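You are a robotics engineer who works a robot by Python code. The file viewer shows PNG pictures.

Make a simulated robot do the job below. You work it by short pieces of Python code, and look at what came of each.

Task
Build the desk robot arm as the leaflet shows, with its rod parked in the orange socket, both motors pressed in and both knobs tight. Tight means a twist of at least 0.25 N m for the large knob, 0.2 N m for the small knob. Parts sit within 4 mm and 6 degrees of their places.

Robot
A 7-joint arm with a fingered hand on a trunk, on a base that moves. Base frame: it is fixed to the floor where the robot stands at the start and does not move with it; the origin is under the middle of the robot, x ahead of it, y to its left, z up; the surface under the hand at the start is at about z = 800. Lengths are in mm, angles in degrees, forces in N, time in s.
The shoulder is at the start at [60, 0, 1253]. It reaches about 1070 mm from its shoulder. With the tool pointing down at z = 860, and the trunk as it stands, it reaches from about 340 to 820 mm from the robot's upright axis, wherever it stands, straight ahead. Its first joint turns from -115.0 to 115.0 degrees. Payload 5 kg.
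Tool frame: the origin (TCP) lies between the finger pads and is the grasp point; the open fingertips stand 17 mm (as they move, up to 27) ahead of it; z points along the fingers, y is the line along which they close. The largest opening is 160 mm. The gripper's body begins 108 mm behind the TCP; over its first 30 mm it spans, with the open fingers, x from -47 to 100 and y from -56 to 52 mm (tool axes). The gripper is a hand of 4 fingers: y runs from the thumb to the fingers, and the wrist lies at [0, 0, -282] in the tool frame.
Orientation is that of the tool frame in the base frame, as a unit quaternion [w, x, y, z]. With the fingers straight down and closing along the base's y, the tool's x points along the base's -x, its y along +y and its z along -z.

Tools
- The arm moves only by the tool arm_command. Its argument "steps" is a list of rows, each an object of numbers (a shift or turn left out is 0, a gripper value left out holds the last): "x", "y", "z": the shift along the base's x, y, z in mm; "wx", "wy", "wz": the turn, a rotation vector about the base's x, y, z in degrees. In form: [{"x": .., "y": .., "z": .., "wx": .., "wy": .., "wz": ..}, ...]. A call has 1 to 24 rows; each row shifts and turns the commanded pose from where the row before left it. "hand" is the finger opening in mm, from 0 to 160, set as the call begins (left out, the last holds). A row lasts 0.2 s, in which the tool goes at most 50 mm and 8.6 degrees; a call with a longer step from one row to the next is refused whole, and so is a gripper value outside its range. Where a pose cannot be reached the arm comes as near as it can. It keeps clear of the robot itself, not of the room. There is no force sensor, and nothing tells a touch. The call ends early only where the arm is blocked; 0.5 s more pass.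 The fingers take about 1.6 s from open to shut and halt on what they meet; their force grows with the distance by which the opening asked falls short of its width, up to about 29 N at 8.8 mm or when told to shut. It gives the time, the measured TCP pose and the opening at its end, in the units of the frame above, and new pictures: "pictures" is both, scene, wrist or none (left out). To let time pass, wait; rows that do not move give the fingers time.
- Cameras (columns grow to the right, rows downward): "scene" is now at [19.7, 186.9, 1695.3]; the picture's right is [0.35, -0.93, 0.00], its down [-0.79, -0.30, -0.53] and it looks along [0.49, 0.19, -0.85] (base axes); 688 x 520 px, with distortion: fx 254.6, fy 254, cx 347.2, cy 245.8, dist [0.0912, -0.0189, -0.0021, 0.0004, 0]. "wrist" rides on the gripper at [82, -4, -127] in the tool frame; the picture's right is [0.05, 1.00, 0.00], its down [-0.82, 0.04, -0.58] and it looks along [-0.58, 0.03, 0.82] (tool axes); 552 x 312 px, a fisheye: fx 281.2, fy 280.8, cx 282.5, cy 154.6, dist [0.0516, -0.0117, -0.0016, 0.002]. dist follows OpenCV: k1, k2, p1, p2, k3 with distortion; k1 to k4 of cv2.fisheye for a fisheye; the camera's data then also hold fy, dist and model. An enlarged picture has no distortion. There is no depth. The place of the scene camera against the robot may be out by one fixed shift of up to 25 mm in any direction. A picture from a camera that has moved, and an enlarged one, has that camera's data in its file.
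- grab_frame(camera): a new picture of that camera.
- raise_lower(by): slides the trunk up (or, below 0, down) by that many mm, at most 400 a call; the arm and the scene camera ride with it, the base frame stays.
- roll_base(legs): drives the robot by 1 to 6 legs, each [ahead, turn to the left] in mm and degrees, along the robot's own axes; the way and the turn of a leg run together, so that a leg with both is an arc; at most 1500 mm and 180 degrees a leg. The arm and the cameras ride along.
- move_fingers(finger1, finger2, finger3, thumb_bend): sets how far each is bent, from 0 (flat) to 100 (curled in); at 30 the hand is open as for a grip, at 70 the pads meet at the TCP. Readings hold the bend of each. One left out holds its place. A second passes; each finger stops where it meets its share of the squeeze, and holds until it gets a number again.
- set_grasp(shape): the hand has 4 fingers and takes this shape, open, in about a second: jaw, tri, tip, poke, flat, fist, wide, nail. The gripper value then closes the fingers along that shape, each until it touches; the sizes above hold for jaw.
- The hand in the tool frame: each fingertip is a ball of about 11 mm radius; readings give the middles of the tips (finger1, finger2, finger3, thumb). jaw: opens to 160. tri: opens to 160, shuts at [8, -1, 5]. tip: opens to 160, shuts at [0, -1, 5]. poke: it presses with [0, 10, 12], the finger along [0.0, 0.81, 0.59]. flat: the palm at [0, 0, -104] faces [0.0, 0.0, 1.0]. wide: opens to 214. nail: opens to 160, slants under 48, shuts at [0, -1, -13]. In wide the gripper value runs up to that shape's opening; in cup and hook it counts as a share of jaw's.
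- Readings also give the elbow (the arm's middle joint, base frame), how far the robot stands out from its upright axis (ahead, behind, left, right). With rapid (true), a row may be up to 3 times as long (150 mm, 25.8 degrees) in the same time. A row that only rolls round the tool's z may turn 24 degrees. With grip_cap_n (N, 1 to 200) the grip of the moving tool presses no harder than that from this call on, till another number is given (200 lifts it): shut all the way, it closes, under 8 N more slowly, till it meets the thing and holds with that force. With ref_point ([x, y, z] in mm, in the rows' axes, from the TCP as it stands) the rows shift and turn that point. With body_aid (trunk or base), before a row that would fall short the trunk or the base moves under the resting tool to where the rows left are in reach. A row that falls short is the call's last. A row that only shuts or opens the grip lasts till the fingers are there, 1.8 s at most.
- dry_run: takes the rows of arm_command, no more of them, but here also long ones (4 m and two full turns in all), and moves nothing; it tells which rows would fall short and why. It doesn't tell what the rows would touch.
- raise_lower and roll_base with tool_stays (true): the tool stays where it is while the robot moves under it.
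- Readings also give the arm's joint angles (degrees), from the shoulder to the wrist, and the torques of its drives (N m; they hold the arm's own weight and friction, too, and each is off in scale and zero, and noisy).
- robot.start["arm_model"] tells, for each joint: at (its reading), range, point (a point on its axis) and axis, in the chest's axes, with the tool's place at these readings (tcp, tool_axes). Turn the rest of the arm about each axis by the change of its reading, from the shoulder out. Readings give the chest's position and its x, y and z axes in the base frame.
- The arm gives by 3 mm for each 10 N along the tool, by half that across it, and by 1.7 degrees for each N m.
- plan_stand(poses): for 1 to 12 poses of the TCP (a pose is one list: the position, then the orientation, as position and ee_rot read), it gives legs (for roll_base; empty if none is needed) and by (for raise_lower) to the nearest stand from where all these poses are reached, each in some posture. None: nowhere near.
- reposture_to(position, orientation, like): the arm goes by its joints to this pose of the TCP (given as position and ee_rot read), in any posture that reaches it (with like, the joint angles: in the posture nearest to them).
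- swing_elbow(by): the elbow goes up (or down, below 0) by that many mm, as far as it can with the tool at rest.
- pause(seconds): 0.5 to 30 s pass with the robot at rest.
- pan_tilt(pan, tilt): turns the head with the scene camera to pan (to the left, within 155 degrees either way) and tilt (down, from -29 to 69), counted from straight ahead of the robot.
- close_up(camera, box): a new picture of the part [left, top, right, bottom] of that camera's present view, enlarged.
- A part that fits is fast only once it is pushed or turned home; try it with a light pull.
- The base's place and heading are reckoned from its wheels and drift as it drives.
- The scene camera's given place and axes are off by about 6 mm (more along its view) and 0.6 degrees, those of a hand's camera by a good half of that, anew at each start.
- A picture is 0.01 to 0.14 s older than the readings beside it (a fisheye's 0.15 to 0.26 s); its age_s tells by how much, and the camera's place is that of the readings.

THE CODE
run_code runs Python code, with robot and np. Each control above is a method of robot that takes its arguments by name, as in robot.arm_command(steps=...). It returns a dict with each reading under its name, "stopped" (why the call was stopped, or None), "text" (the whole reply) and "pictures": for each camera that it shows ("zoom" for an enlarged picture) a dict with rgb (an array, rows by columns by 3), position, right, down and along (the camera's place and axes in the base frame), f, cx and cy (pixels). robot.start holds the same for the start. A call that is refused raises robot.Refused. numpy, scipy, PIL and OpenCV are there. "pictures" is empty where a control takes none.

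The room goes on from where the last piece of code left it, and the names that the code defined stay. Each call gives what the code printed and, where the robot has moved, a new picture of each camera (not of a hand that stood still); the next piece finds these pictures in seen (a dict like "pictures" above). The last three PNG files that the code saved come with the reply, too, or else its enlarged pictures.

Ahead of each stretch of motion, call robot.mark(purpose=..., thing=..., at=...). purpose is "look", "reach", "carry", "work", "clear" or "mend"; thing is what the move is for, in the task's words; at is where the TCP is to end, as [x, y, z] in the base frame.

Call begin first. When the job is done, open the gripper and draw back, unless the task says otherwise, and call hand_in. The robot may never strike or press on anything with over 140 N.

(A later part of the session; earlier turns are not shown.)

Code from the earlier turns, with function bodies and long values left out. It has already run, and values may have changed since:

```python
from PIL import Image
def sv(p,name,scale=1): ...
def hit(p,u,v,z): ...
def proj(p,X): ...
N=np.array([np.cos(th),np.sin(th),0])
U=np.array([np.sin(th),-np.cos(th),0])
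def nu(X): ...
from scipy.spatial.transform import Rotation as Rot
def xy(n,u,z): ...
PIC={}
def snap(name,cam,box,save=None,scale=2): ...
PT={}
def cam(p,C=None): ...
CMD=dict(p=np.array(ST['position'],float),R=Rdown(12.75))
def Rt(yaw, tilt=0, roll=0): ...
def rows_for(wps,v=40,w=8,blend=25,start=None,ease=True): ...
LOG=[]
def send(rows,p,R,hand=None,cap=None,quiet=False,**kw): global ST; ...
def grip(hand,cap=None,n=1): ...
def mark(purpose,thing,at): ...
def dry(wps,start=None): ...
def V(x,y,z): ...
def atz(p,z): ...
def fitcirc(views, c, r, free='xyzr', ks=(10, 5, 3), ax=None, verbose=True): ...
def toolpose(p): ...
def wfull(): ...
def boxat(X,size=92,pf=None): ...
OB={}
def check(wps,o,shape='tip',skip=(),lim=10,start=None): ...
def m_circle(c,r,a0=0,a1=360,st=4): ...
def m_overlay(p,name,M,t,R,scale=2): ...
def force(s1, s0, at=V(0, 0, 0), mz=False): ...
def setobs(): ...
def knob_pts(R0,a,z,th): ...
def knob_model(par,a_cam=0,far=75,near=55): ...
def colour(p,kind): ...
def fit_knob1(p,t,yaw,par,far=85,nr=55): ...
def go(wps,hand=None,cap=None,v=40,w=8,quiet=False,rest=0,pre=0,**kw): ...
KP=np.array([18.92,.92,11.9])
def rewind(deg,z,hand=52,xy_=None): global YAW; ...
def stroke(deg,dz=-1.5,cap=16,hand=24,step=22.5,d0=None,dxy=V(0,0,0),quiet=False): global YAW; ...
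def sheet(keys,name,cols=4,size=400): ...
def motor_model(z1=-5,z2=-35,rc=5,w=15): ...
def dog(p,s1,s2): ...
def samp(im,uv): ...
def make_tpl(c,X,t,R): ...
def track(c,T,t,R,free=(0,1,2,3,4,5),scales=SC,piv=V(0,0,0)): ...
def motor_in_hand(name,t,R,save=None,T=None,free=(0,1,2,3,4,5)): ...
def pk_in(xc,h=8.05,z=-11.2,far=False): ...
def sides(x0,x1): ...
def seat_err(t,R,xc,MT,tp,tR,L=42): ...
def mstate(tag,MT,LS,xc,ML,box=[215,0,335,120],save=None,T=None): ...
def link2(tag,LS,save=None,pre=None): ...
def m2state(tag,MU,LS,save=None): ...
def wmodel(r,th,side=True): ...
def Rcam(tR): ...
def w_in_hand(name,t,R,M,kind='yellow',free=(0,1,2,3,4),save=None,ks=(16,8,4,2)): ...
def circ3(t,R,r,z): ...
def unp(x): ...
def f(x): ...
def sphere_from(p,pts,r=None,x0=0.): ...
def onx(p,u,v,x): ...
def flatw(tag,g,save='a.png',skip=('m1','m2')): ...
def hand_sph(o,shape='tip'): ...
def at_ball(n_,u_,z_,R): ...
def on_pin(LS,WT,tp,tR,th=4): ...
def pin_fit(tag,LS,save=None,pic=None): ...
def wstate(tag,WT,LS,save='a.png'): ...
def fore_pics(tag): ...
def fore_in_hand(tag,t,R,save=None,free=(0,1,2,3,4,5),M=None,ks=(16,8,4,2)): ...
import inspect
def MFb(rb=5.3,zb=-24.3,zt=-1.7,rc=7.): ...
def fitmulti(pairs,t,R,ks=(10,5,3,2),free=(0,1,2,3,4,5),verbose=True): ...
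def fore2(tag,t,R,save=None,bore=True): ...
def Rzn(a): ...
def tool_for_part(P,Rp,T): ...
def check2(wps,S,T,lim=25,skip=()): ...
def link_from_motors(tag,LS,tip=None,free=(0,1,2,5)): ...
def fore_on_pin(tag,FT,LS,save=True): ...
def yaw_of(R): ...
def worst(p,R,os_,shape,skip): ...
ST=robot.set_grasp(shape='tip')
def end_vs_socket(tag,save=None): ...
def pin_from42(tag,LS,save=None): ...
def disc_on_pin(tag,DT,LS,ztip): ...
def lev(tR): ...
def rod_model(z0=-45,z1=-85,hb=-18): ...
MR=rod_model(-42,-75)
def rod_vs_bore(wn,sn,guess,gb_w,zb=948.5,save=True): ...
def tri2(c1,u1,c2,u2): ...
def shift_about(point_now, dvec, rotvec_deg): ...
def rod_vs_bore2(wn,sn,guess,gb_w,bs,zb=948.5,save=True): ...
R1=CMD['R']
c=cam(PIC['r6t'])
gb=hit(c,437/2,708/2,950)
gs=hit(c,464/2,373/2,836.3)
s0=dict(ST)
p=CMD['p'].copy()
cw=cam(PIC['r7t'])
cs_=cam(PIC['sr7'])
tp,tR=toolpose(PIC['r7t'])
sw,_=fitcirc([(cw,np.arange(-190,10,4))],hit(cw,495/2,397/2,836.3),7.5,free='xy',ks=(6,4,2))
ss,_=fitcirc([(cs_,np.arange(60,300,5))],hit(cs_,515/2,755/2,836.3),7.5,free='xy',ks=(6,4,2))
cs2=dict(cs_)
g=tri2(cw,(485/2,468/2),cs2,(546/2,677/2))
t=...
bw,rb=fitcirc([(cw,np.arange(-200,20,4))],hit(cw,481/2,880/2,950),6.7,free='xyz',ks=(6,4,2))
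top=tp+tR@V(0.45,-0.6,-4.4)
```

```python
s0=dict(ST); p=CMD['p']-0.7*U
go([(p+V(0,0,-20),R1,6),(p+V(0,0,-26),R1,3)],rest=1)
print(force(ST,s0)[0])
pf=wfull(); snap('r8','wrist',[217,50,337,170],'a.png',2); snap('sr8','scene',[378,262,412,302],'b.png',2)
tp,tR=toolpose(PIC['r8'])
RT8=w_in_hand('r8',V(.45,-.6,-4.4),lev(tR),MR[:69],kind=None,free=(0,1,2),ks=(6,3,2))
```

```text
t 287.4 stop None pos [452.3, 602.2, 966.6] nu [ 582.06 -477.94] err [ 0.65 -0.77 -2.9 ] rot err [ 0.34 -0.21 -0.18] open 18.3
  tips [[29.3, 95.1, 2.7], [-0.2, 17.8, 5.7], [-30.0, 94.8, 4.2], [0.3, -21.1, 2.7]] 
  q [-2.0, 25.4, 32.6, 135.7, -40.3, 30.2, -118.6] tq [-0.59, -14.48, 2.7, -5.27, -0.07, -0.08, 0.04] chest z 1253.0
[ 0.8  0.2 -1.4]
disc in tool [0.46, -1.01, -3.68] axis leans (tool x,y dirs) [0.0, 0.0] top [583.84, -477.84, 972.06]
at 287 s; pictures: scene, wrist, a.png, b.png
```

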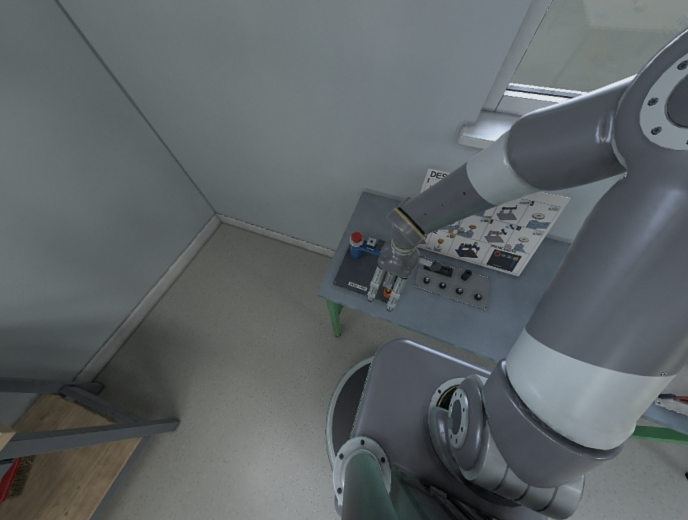

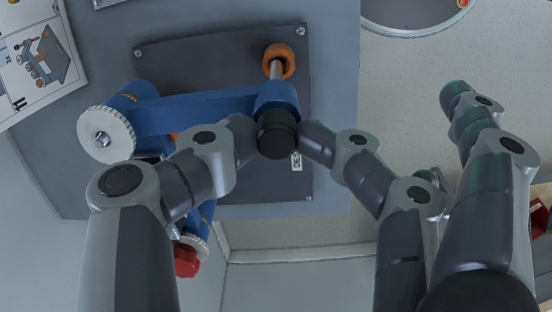

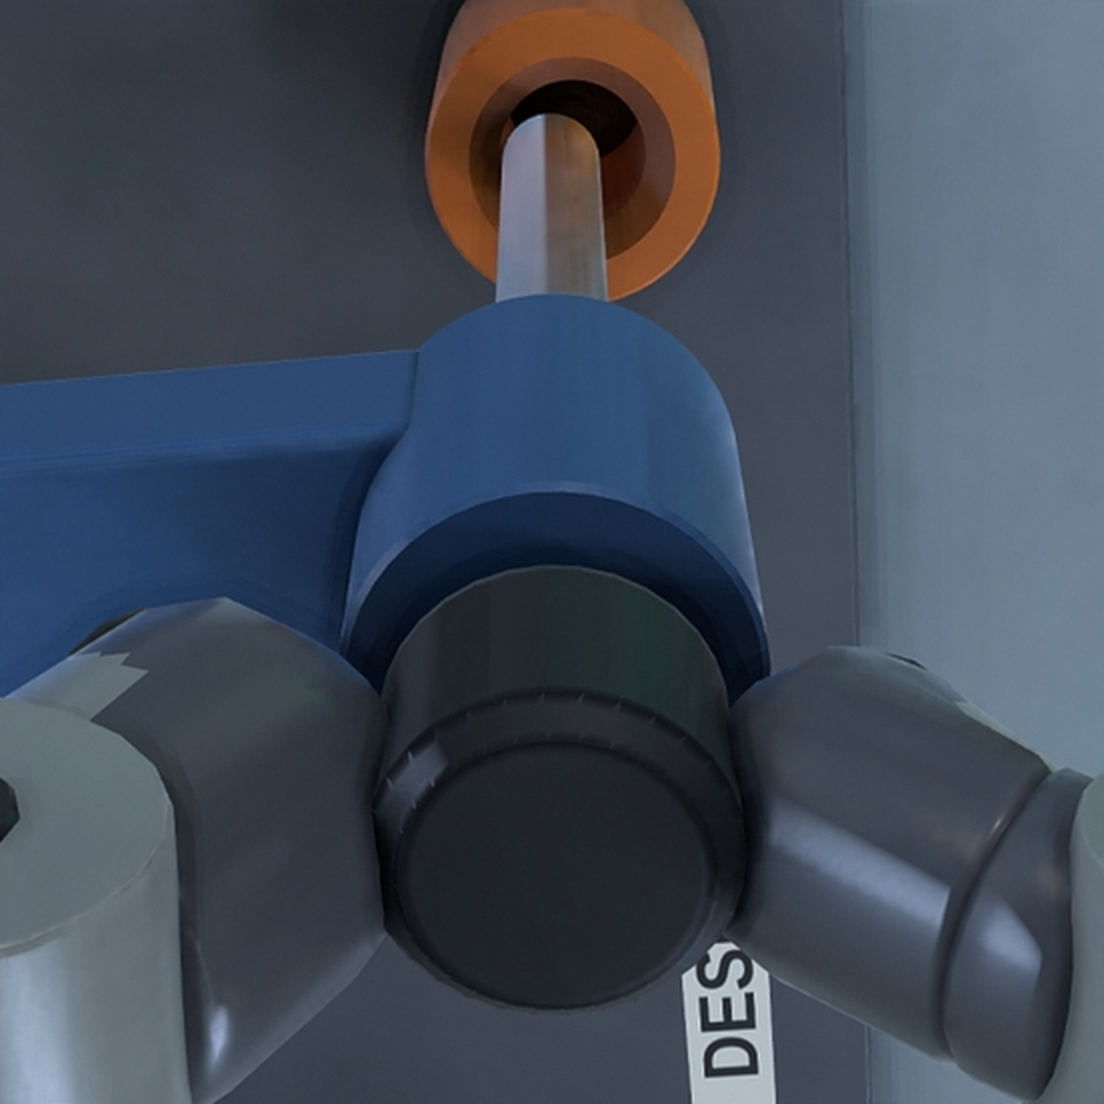

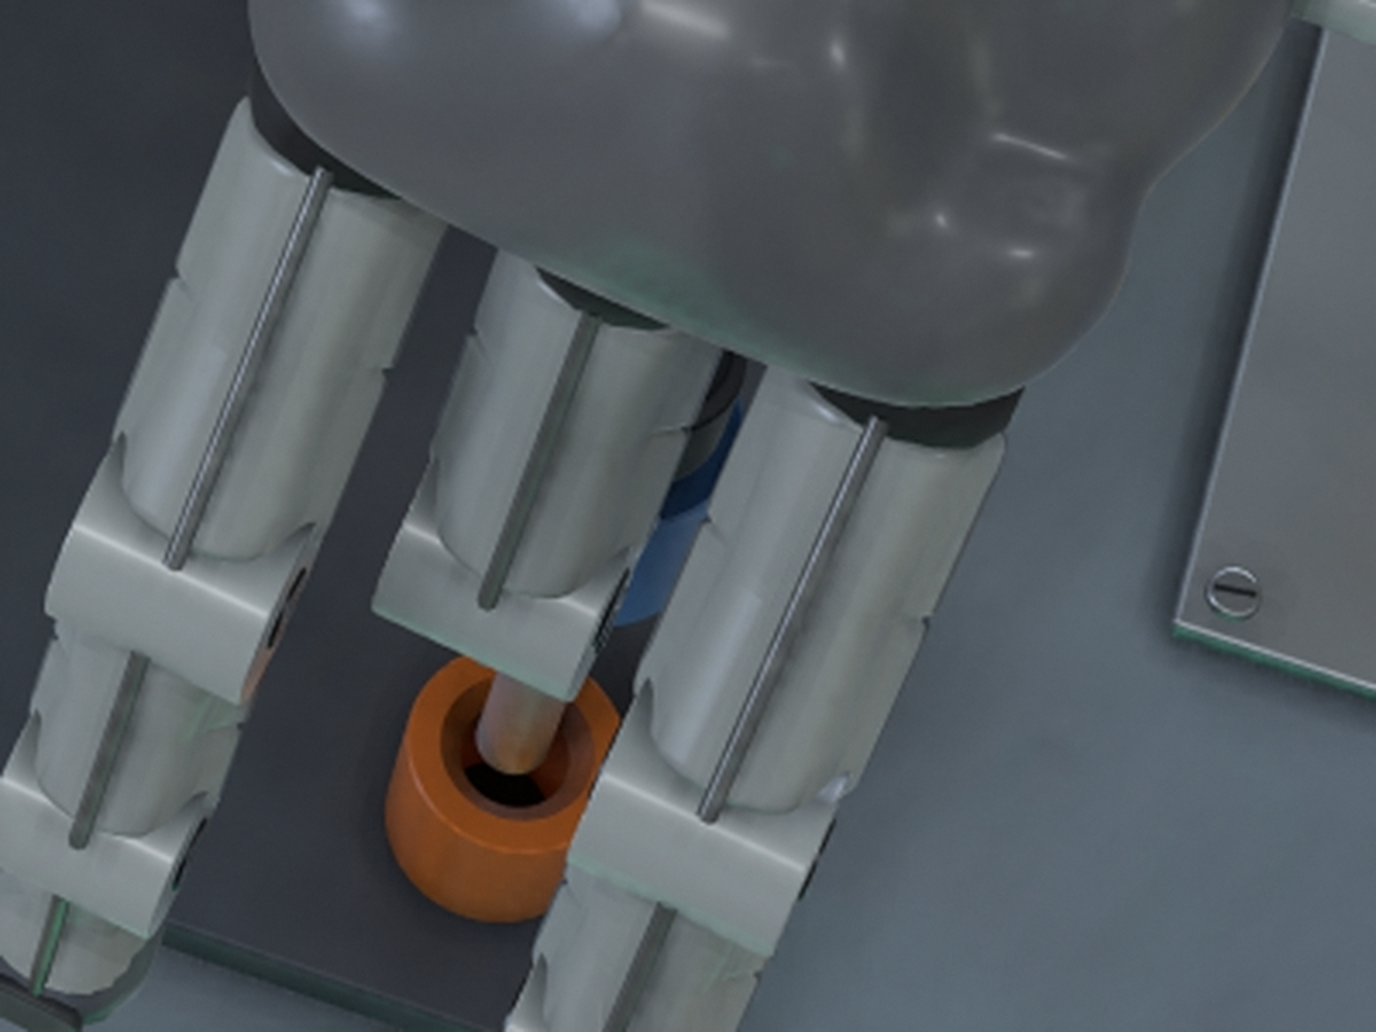

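```python
mark('clear','rod',CMD['p']+V(0,0,35))
grip(50,None,3)
pf=wfull(); snap('r9','wrist',[217,40,347,170],'a.png',2); snap('sr9','scene',[378,262,412,302],'b.png',2)
tp,tR=toolpose(PIC['r9'])
RT9=w_in_hand('r9',V(.45,-.6,-1),lev(tR),MR[:69],kind=None,free=(0,1,2),ks=(16,10,6,3,2))
```

```text
t 289.5 stop None pos [452.4, 602.4, 966.4] nu [ 582.2  -478.12] err [ 0.75 -0.57 -3.1 ] rot err [ 0.34 -0.21 -0.18] open 49.1
  tips [[29.9, 119.5, -10.0], [0.3, 34.7, 6.7], [-29.6, 124.1, -15.8], [-0.3, -36.7, 4.2]] 
  q [-2.1, 25.5, 32.6, 135.7, -40.3, 30.2, -118.5] tq [-0.14, -14.75, 2.84, -5.01, 0.03, -0.02, 0.0] chest z 1253.0
disc in tool [0.76, -0.75, 0.78] axis leans (tool x,y dirs) [-0.0, -0.0] top [583.62, -477.73, 967.48]
at 289 s; pictures: scene, wrist, a.png, b.png
```

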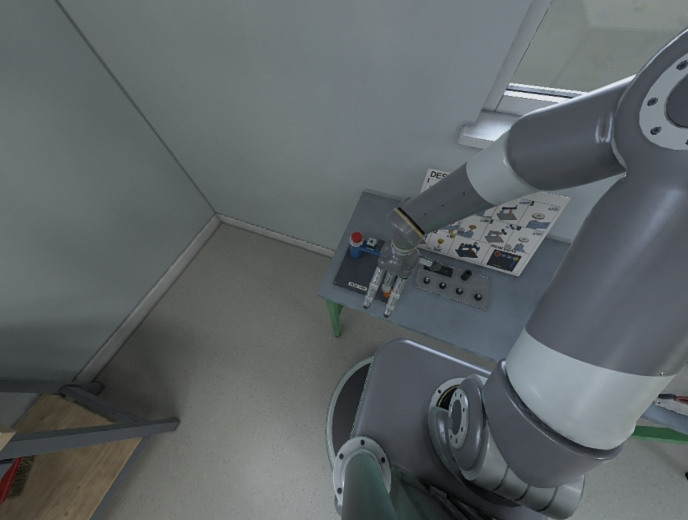

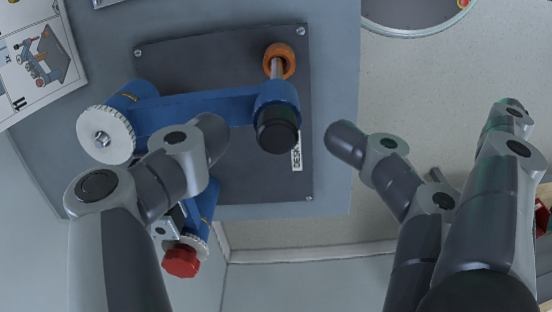

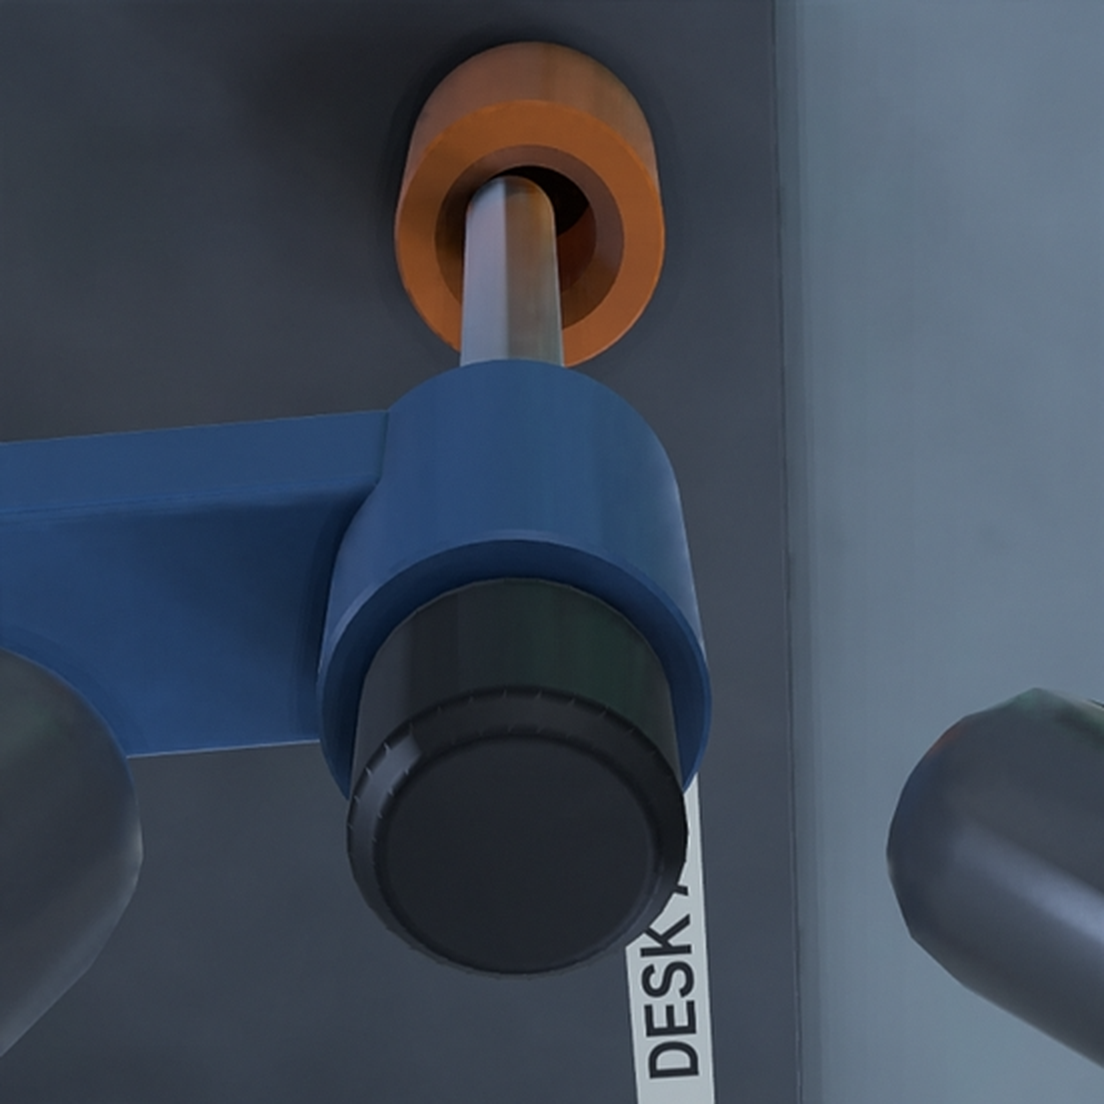

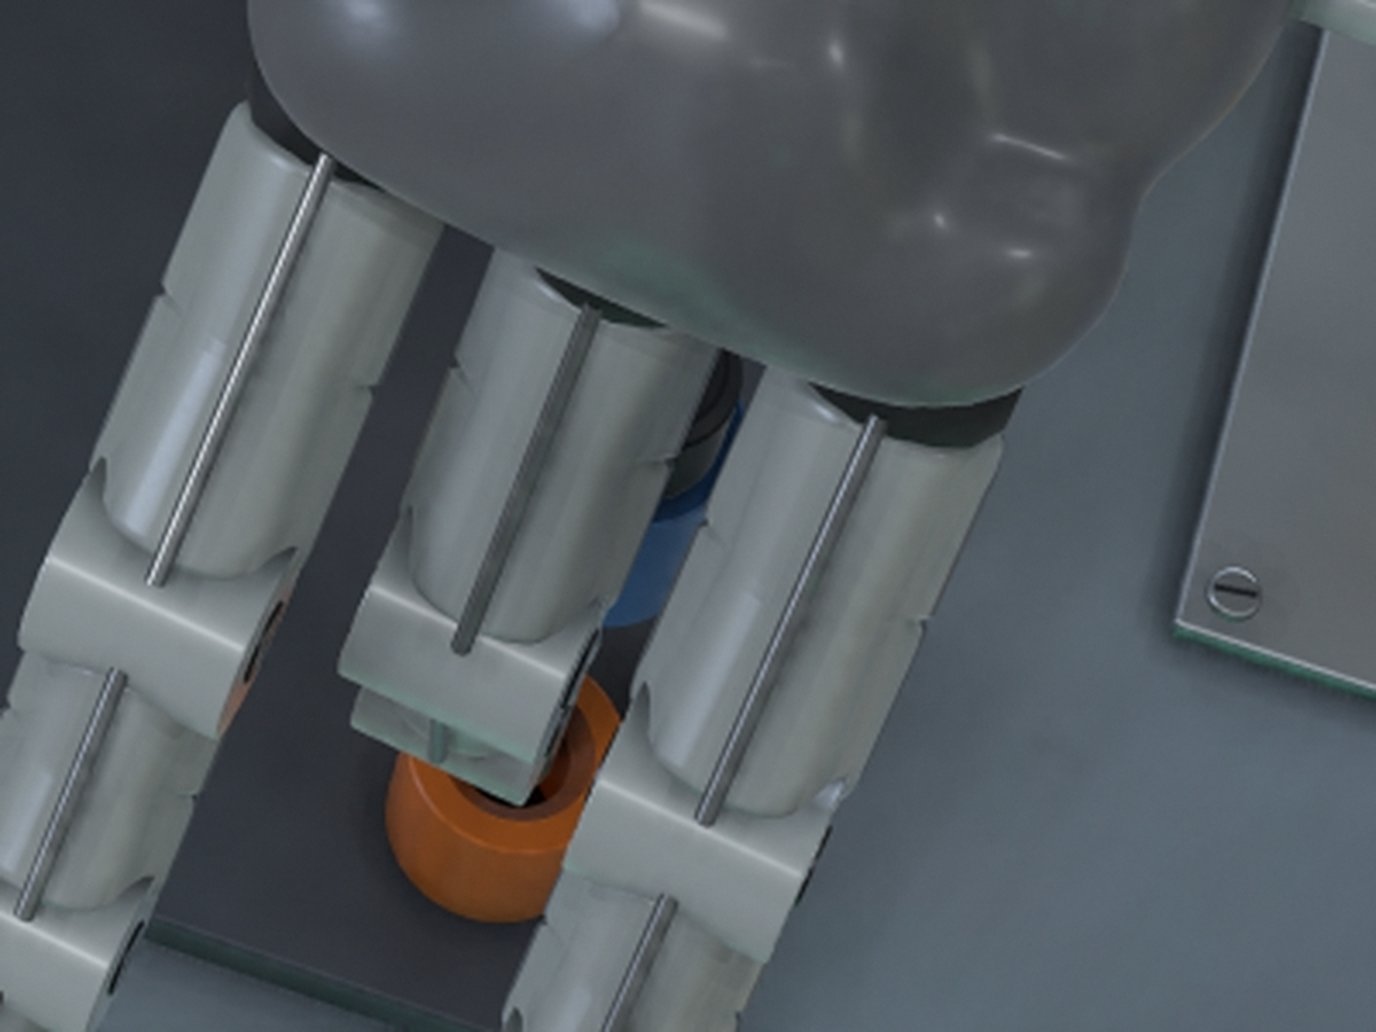

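```python
OB.pop('rod',None); OB['rodhead']=('c',583.2,-476.5,11,950,968.5); OB['holder']=('c',741.4,-228,12,807,851)
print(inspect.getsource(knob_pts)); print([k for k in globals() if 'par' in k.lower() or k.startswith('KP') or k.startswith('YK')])
sv(PIC['yk1'],'a.png',2)
snap('syk','scene',[535,292,568,325],'b.png',2)
for yaw in range(-30,70,10): print(yaw,worst(xy(717.8,39.1,820),Rt(yaw),(50,26),'tip',('yk','table')))
for yaw in (70,60,55,50,45,-215,-225,-235,-245): print(yaw,worst(xy(698.8,-475.3,965),Rt(yaw),(50,26),'tip',('pin','disc2','fhub')))
for i,(p,R,s) in enumerate(LOG):
    if 95<s['time_s']<150: print(i,s['time_s'],nu(p).round(1).tolist(),yaw_of(R),s['shape'],s['opening'],np.round(s['position'][2],1),s['joint angles'][6],s['joint torques'][6])
```

```text
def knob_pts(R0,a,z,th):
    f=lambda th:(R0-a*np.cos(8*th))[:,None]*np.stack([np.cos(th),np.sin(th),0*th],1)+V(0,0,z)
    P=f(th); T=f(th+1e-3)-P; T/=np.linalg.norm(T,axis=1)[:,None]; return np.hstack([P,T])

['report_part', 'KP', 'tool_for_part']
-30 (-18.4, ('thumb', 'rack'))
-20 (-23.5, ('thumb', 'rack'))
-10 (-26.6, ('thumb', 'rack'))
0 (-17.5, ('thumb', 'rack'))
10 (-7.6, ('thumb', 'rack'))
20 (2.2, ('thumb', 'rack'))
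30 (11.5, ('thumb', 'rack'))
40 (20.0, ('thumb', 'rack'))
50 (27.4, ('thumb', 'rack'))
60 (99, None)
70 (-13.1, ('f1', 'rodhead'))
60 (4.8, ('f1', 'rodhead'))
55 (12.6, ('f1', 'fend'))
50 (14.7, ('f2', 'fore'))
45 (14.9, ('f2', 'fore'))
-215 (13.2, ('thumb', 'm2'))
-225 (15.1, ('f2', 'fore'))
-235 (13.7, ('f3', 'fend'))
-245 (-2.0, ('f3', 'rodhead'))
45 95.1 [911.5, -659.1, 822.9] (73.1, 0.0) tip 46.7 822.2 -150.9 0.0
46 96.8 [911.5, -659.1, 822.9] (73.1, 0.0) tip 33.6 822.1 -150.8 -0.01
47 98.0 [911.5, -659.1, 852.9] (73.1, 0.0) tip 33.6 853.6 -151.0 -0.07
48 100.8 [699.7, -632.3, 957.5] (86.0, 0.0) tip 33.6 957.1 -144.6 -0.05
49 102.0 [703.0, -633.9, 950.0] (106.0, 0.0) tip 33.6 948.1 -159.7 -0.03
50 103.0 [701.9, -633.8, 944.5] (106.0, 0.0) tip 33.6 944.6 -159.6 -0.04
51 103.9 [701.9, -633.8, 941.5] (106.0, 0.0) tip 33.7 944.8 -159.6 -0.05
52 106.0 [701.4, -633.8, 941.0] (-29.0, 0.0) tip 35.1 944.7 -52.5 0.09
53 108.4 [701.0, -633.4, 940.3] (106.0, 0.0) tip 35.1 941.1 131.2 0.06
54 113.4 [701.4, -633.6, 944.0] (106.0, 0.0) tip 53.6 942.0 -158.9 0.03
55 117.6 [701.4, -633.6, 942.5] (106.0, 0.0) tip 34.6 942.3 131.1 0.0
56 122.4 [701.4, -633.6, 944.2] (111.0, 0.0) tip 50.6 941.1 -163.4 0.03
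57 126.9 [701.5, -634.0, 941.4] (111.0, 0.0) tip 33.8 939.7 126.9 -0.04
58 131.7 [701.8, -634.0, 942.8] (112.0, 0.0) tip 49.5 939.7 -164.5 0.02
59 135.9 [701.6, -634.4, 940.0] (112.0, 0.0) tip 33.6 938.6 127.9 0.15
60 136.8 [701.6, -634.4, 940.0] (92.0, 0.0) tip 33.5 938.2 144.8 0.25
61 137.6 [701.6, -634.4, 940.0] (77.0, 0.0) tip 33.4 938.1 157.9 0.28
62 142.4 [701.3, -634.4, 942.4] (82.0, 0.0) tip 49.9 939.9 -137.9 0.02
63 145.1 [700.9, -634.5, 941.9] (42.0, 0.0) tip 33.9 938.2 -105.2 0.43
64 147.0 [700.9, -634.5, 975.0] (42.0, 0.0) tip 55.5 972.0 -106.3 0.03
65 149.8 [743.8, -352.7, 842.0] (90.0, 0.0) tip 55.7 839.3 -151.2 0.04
at 289 s; pictures: a.png, b.png
```

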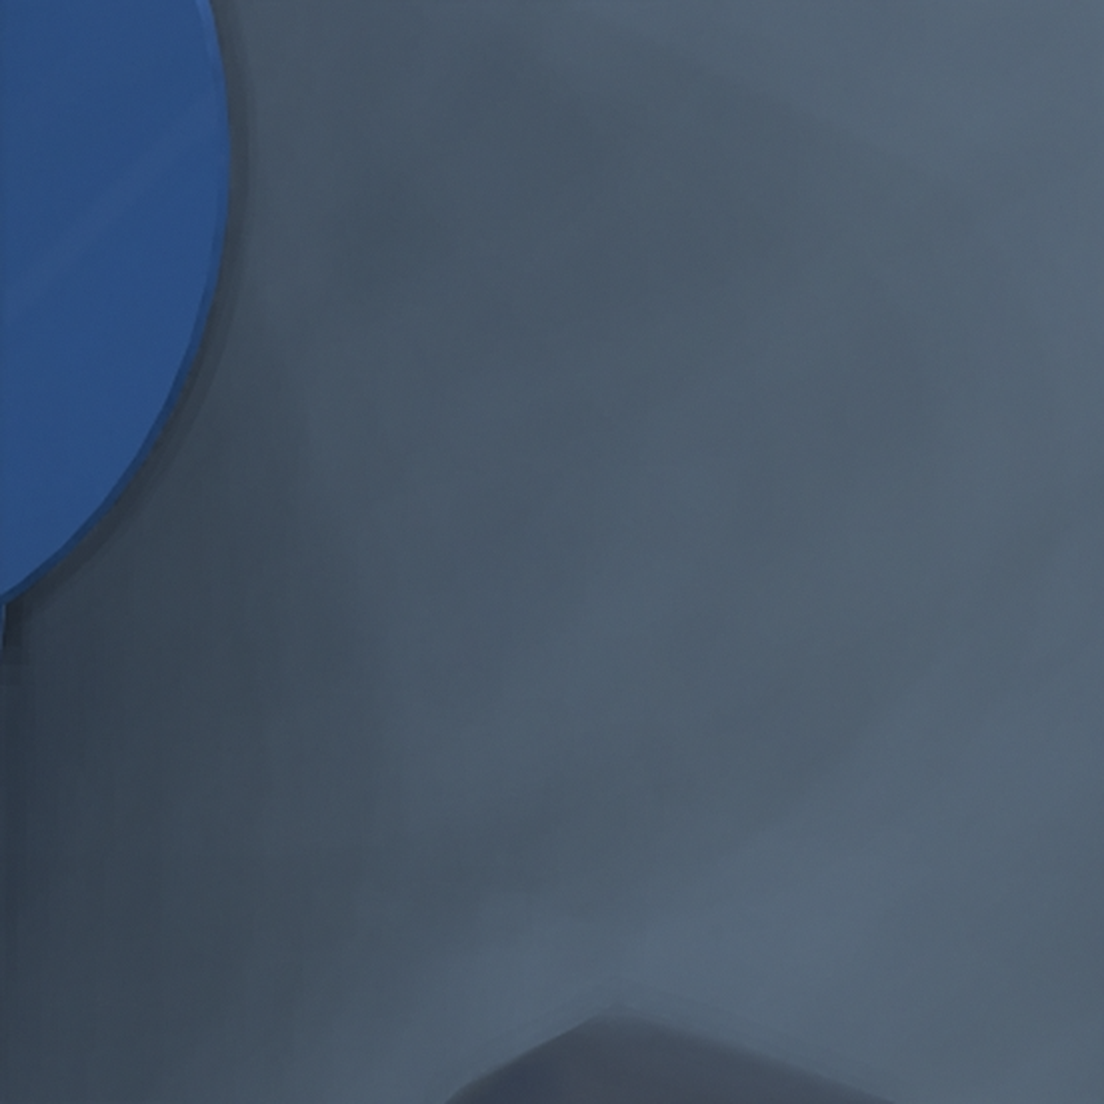

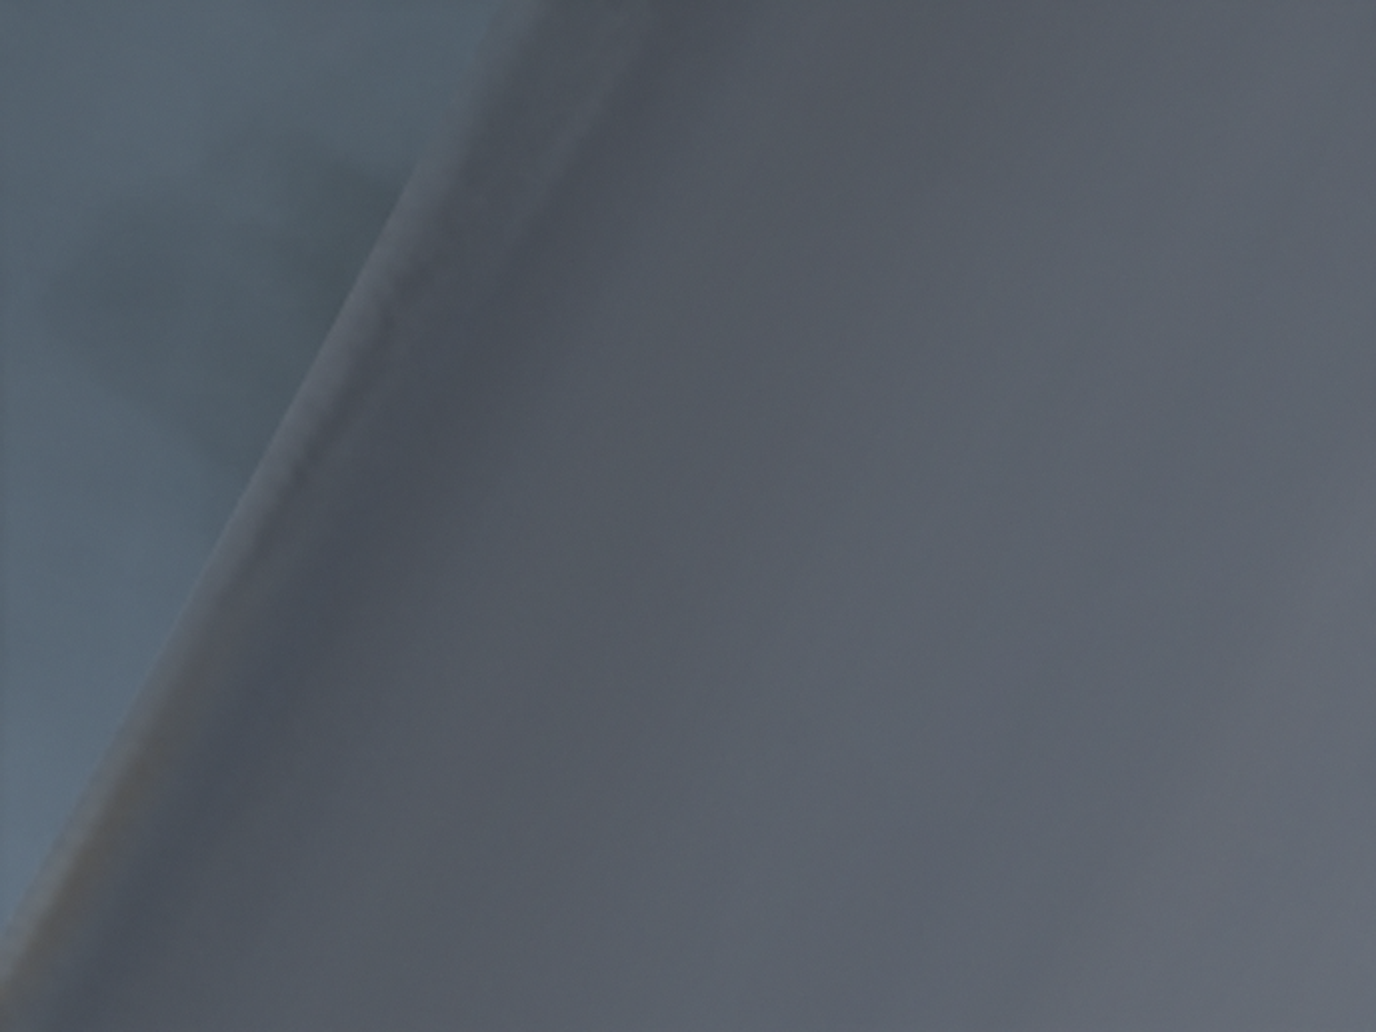

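```python
res=[]
for k,p in PIC.items():
    try:
        c=cam(p); X=PT['yk']
        if (X-c['position'])@c['along']<=0 or p['rgb'].shape[1]==552 and p['rgb'].shape[0]==312: continue
        q=proj(c,np.array([X,X+V(1,0,0)])); H,W=p['rgb'].shape[:2]
        if 0<q[0,0]<W and 0<q[0,1]<H: res.append((round(float(np.linalg.norm(q[1]-q[0])),2),k,p['st']['time_s'],q[0].round().tolist()))
    except Exception as e: pass
print(sorted(res,reverse=True)); print(KP)
```

```text
[(3.9, 'syk', 289.5, [336.0, 230.0]), (3.09, 'w1e', 7.8, [296.0, 290.0]), (1.81, 'WC', 0.0, [276.0, 119.0]), (1.51, 's1d', 7.8, [317.0, 399.0]), (1.5, 's1e', 7.8, [515.0, 45.0]), (1.45, 'sfa', 227.0, [298.0, 409.0]), (0.98, 'ZC', 0.0, [487.0, 255.0]), (0.81, 'WB', 0.0, [32.0, 474.0]), (0.74, 'w10b', 32.9, [235.0, 397.0]), (0.67, 'w10c', 32.9, [74.0, 550.0]), (0.58, 's10a', 32.9, [568.0, 319.0])]
[18.9  0.9 11.9]
at 289 s; pictures: none, as the robot has not moved
```

```python
KY0=(14.2,.8,11.)
for nm,f in (('w1e','a.png'),('sfa','b.png')):
    c=colour(cam(PIC[nm]),'yellow'); best=None
    for y0 in range(0,45,9):
        try:
            import io,contextlib
            with contextlib.redirect_stdout(io.StringIO()) as so: t,R,par=fit_knob1(c,atz(PT['yk'],822.3),y0,KY0)
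            print(nm,y0,so.getvalue().strip())
            r_=float(so.getvalue().split()[-1])
            if par[1]>0.3 and(best is None or r_<best[0]): best=(r_,t,R,par)
        except Exception as e: print(e)
    _,t,R,par=best; d=R.T@(c['position']-t)
    q=proj(c,t[None])[0]; m_overlay(c,f,knob_model(par,np.degrees(np.arctan2(d[1],d[0])),85,55),t,R)
    im=Image.open(f); s=im.width/c['rgb'].shape[1]; im.crop((q[0]*s-160,q[1]*s-160,q[0]*s+160,q[1]*s+160)).resize((960,960),Image.LANCZOS).save(f)
```

```text
w1e 0 [705.72, 130.05, 9.03, 15.44, -0.68, 11.05] 0.12098709745838605
w1e 9 [705.71, 130.08, 9.39, 15.58, -0.43, 10.92] 0.12335332929211451
w1e 18 [705.73, 130.05, 31.55, 15.44, 0.67, 11.04] 0.1369408441283122
w1e 27 [705.73, 130.05, 31.58, 15.44, 0.68, 11.04] 0.11067393596535346
w1e 36 [705.73, 130.06, 31.53, 15.44, 0.68, 11.02] 0.13176669987503464
sfa 0 [749.72, 240.18, 25.65, 162.14, 4.0, -135.8] 0.017839593429942333
sfa 9 [764.54, 295.59, 31.32, 236.97, 4.57, -226.54] 0.008849522878962901
sfa 18 [640.98, 237.54, 82.86, 84.38, -3.56, -183.8] 0.02221369420937408
sfa 27 [815.86, 190.29, 69.5, 133.61, 1.23, 23.82] 0.01795660454971504
sfa 36 [815.6, 156.66, 69.51, 109.89, 2.13, 48.67] 0.08041618749294599
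at 289 s; pictures: a.png, b.png
```

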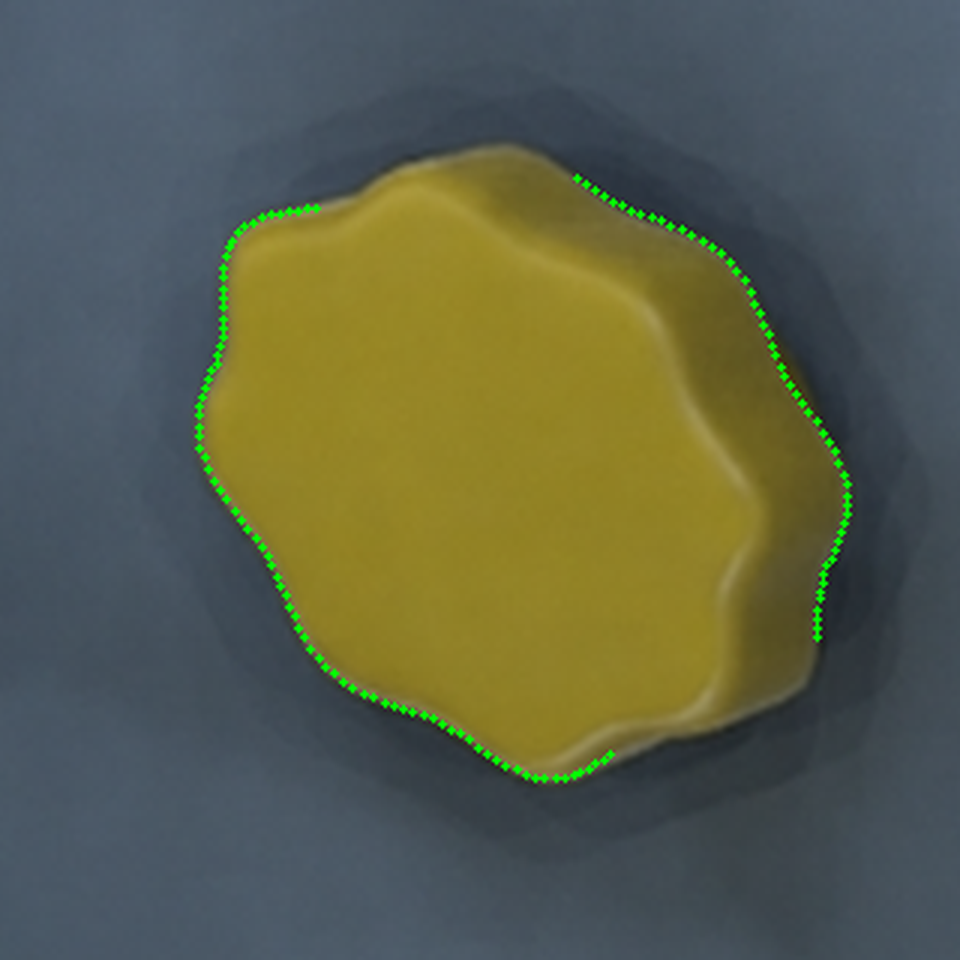

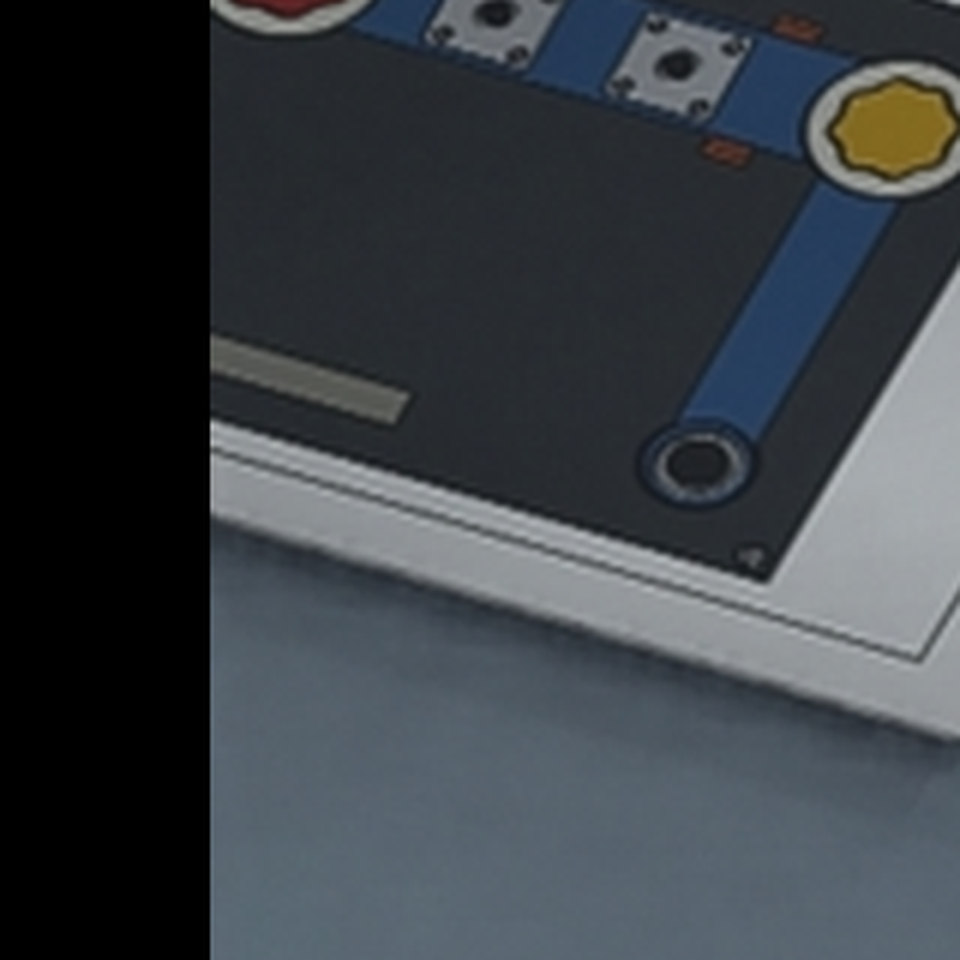

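```python
KY=(15.44,.68,11.04); YK=V(705.73,130.05,822.3); OB['yk']=('c',716.4,40.8,16,802,823)
RK=Rt(62.85)
p=CMD['p'].copy()
wps=[(p+V(0,0,32),CMD['R'],16),(xy(610,-400,1000),Rt(79)),(xy(690,-100,935),Rt(66)),(atz(YK,885),RK),(atz(YK,856),RK,20)]
check(wps+[(atz(YK,822),RK)],46,'tip',lim=30); dry(wps+[(atz(YK,822),RK)])
print(robot.plan_stand(poses=[list(atz(YK,822))+list(np.roll(Rot.from_matrix(RK).as_quat(),1))])['text'])
sv(PIC['s1d'],'a.png',2)
```

```text
clearance {('thumb', 'rodhead'): (10.4, [582.0, -479.0, 976.0]), ('thumb', 'fore'): (25.0, [582.0, -479.0, 976.0]), ('thumb', 'fend'): (15.5, [582.0, -479.0, 976.0]), ('f2', 'rodhead'): (14.0, [582.0, -479.0, 976.0]), ('f2', 'fend'): (17.3, [582.0, -479.0, 976.0]), ('thumb', 'yk'): (7.0, [716.0, 41.0, 822.0]), ('f2', 'yk'): (7.0, [716.0, 41.0, 828.0]), ('thumb', 'table'): (3.0, [716.0, 41.0, 822.0]), ('f2', 'table'): (3.0, [716.0, 41.0, 822.0]), ('f1', 'table'): (4.5, [716.0, 41.0, 822.0]), ('f3', 'table'): (4.5, [716.0, 41.0, 822.0])}
every row is in reach
fingertips at the last pose, as now bent (base frame): [[584.0, 129.0, 829.0], [673.0, 139.0, 812.0], [593.0, 189.0, 834.0], [743.0, 122.0, 815.0]]
legs: []
by: 0.0
at 289 s; pictures: scene, wrist, a.png
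```

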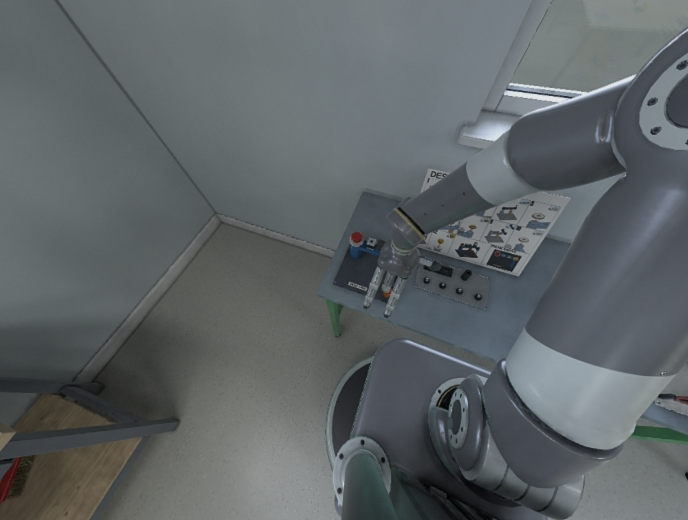

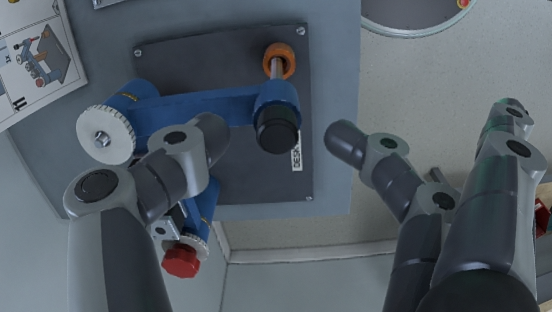

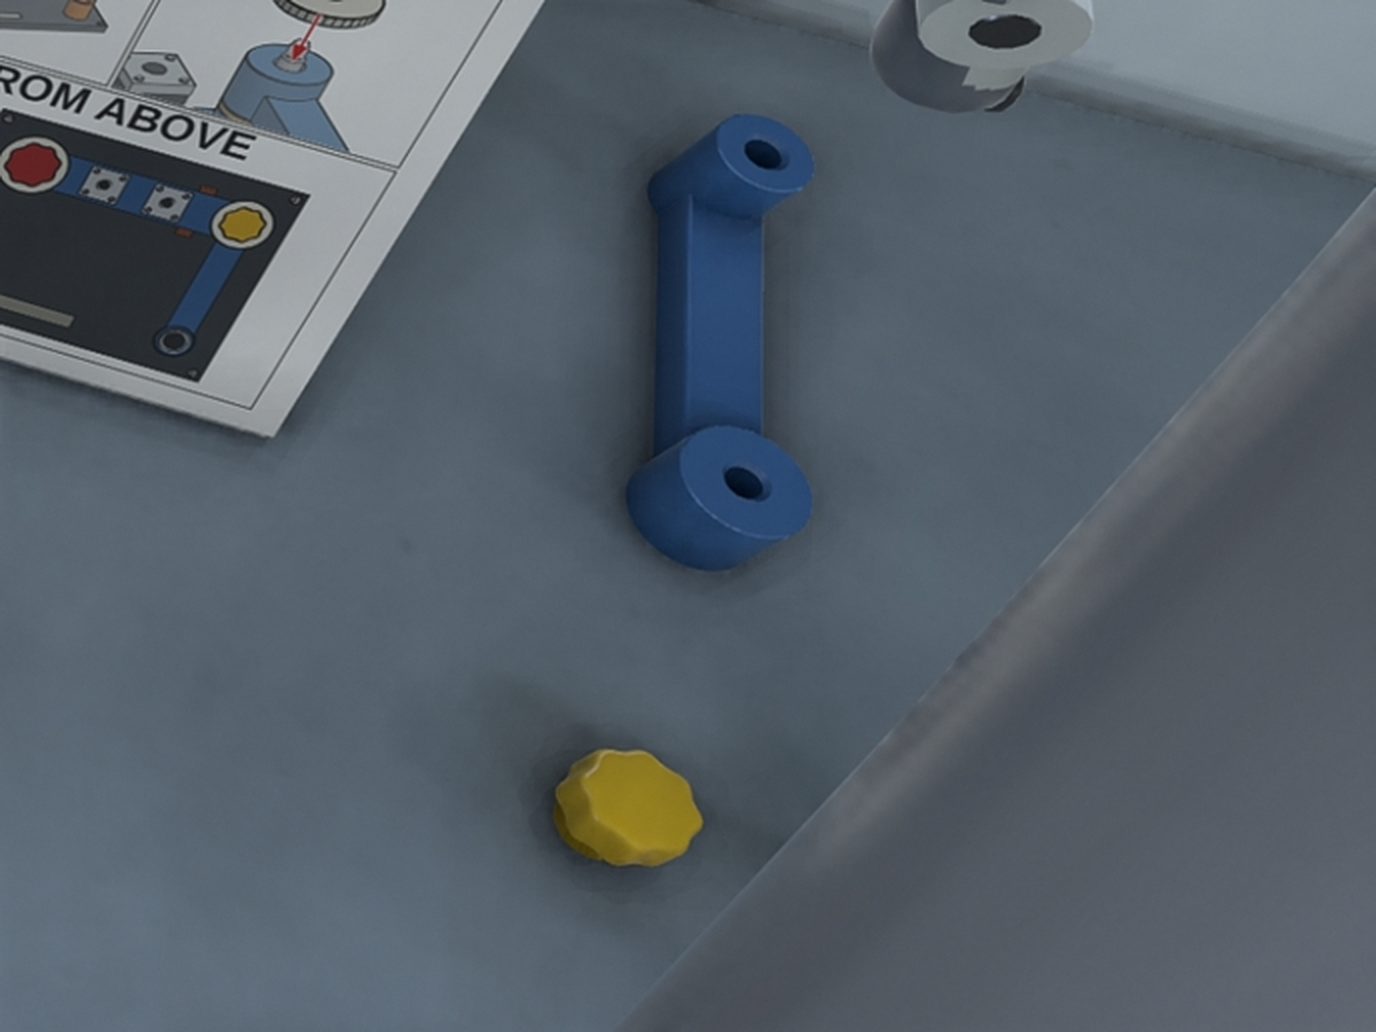

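```python
rows,pe,Re=rows_for(wps,42,8)
send(rows[:2],p+V(*[sum(r[k] for r in rows[:2]) for k in 'xyz']),CMD['R'],quiet=True) if False else None
mark('reach','small knob',atz(YK,821))
send(rows+[dict(x=0.)]*2,pe,Re,hand=46)
pf=wfull(); sv(pf,'w.png',2); snap('y1','wrist',boxat(YK,90,pf))
c=colour(cam(PIC['y1']),'yellow'); tp,tR=toolpose(PIC['y1'])
t,R,par=fit_knob1(c,YK,31.55,KY); d=R.T@(c['position']-t)
m_overlay(c,'a.png',knob_model(par,np.degrees(np.arctan2(d[1],d[0])),85,55),t,R)
print('in tool',tR.T@(t-tp),'tool yaw (base)',np.degrees(np.arctan2(-tR[1,0],-tR[0,0])))
snap('sfin0','scene',[345,225,425,305],'b.png',2)
```

```text
t 293.6 stop None pos [707.9, 130.4, 855.9] nu [718.64  40.97] err [ 2.17  0.35 -0.1 ] rot err [-0.16  0.02 -0.2 ] open 46.2
  tips [[29.9, 125.0, -15.0], [0.1, 33.5, 5.9], [-29.8, 125.0, -16.2], [0.5, -35.2, 3.6]] 
  q [57.6, 56.8, 29.2, 98.4, -54.5, 42.6, -167.9] tq [-0.45, -25.45, 4.93, -5.34, -0.06, -0.03, 0.05] chest z 1253.0
[705.28, 132.63, 33.76, 16.02, 0.57, 7.44] 0.7319297374705541
in tool [-0.9  2.2 33.5] tool yaw (base) 76.25381363191364
at 294 s; pictures: scene, wrist, w.png, a.png, b.png
```

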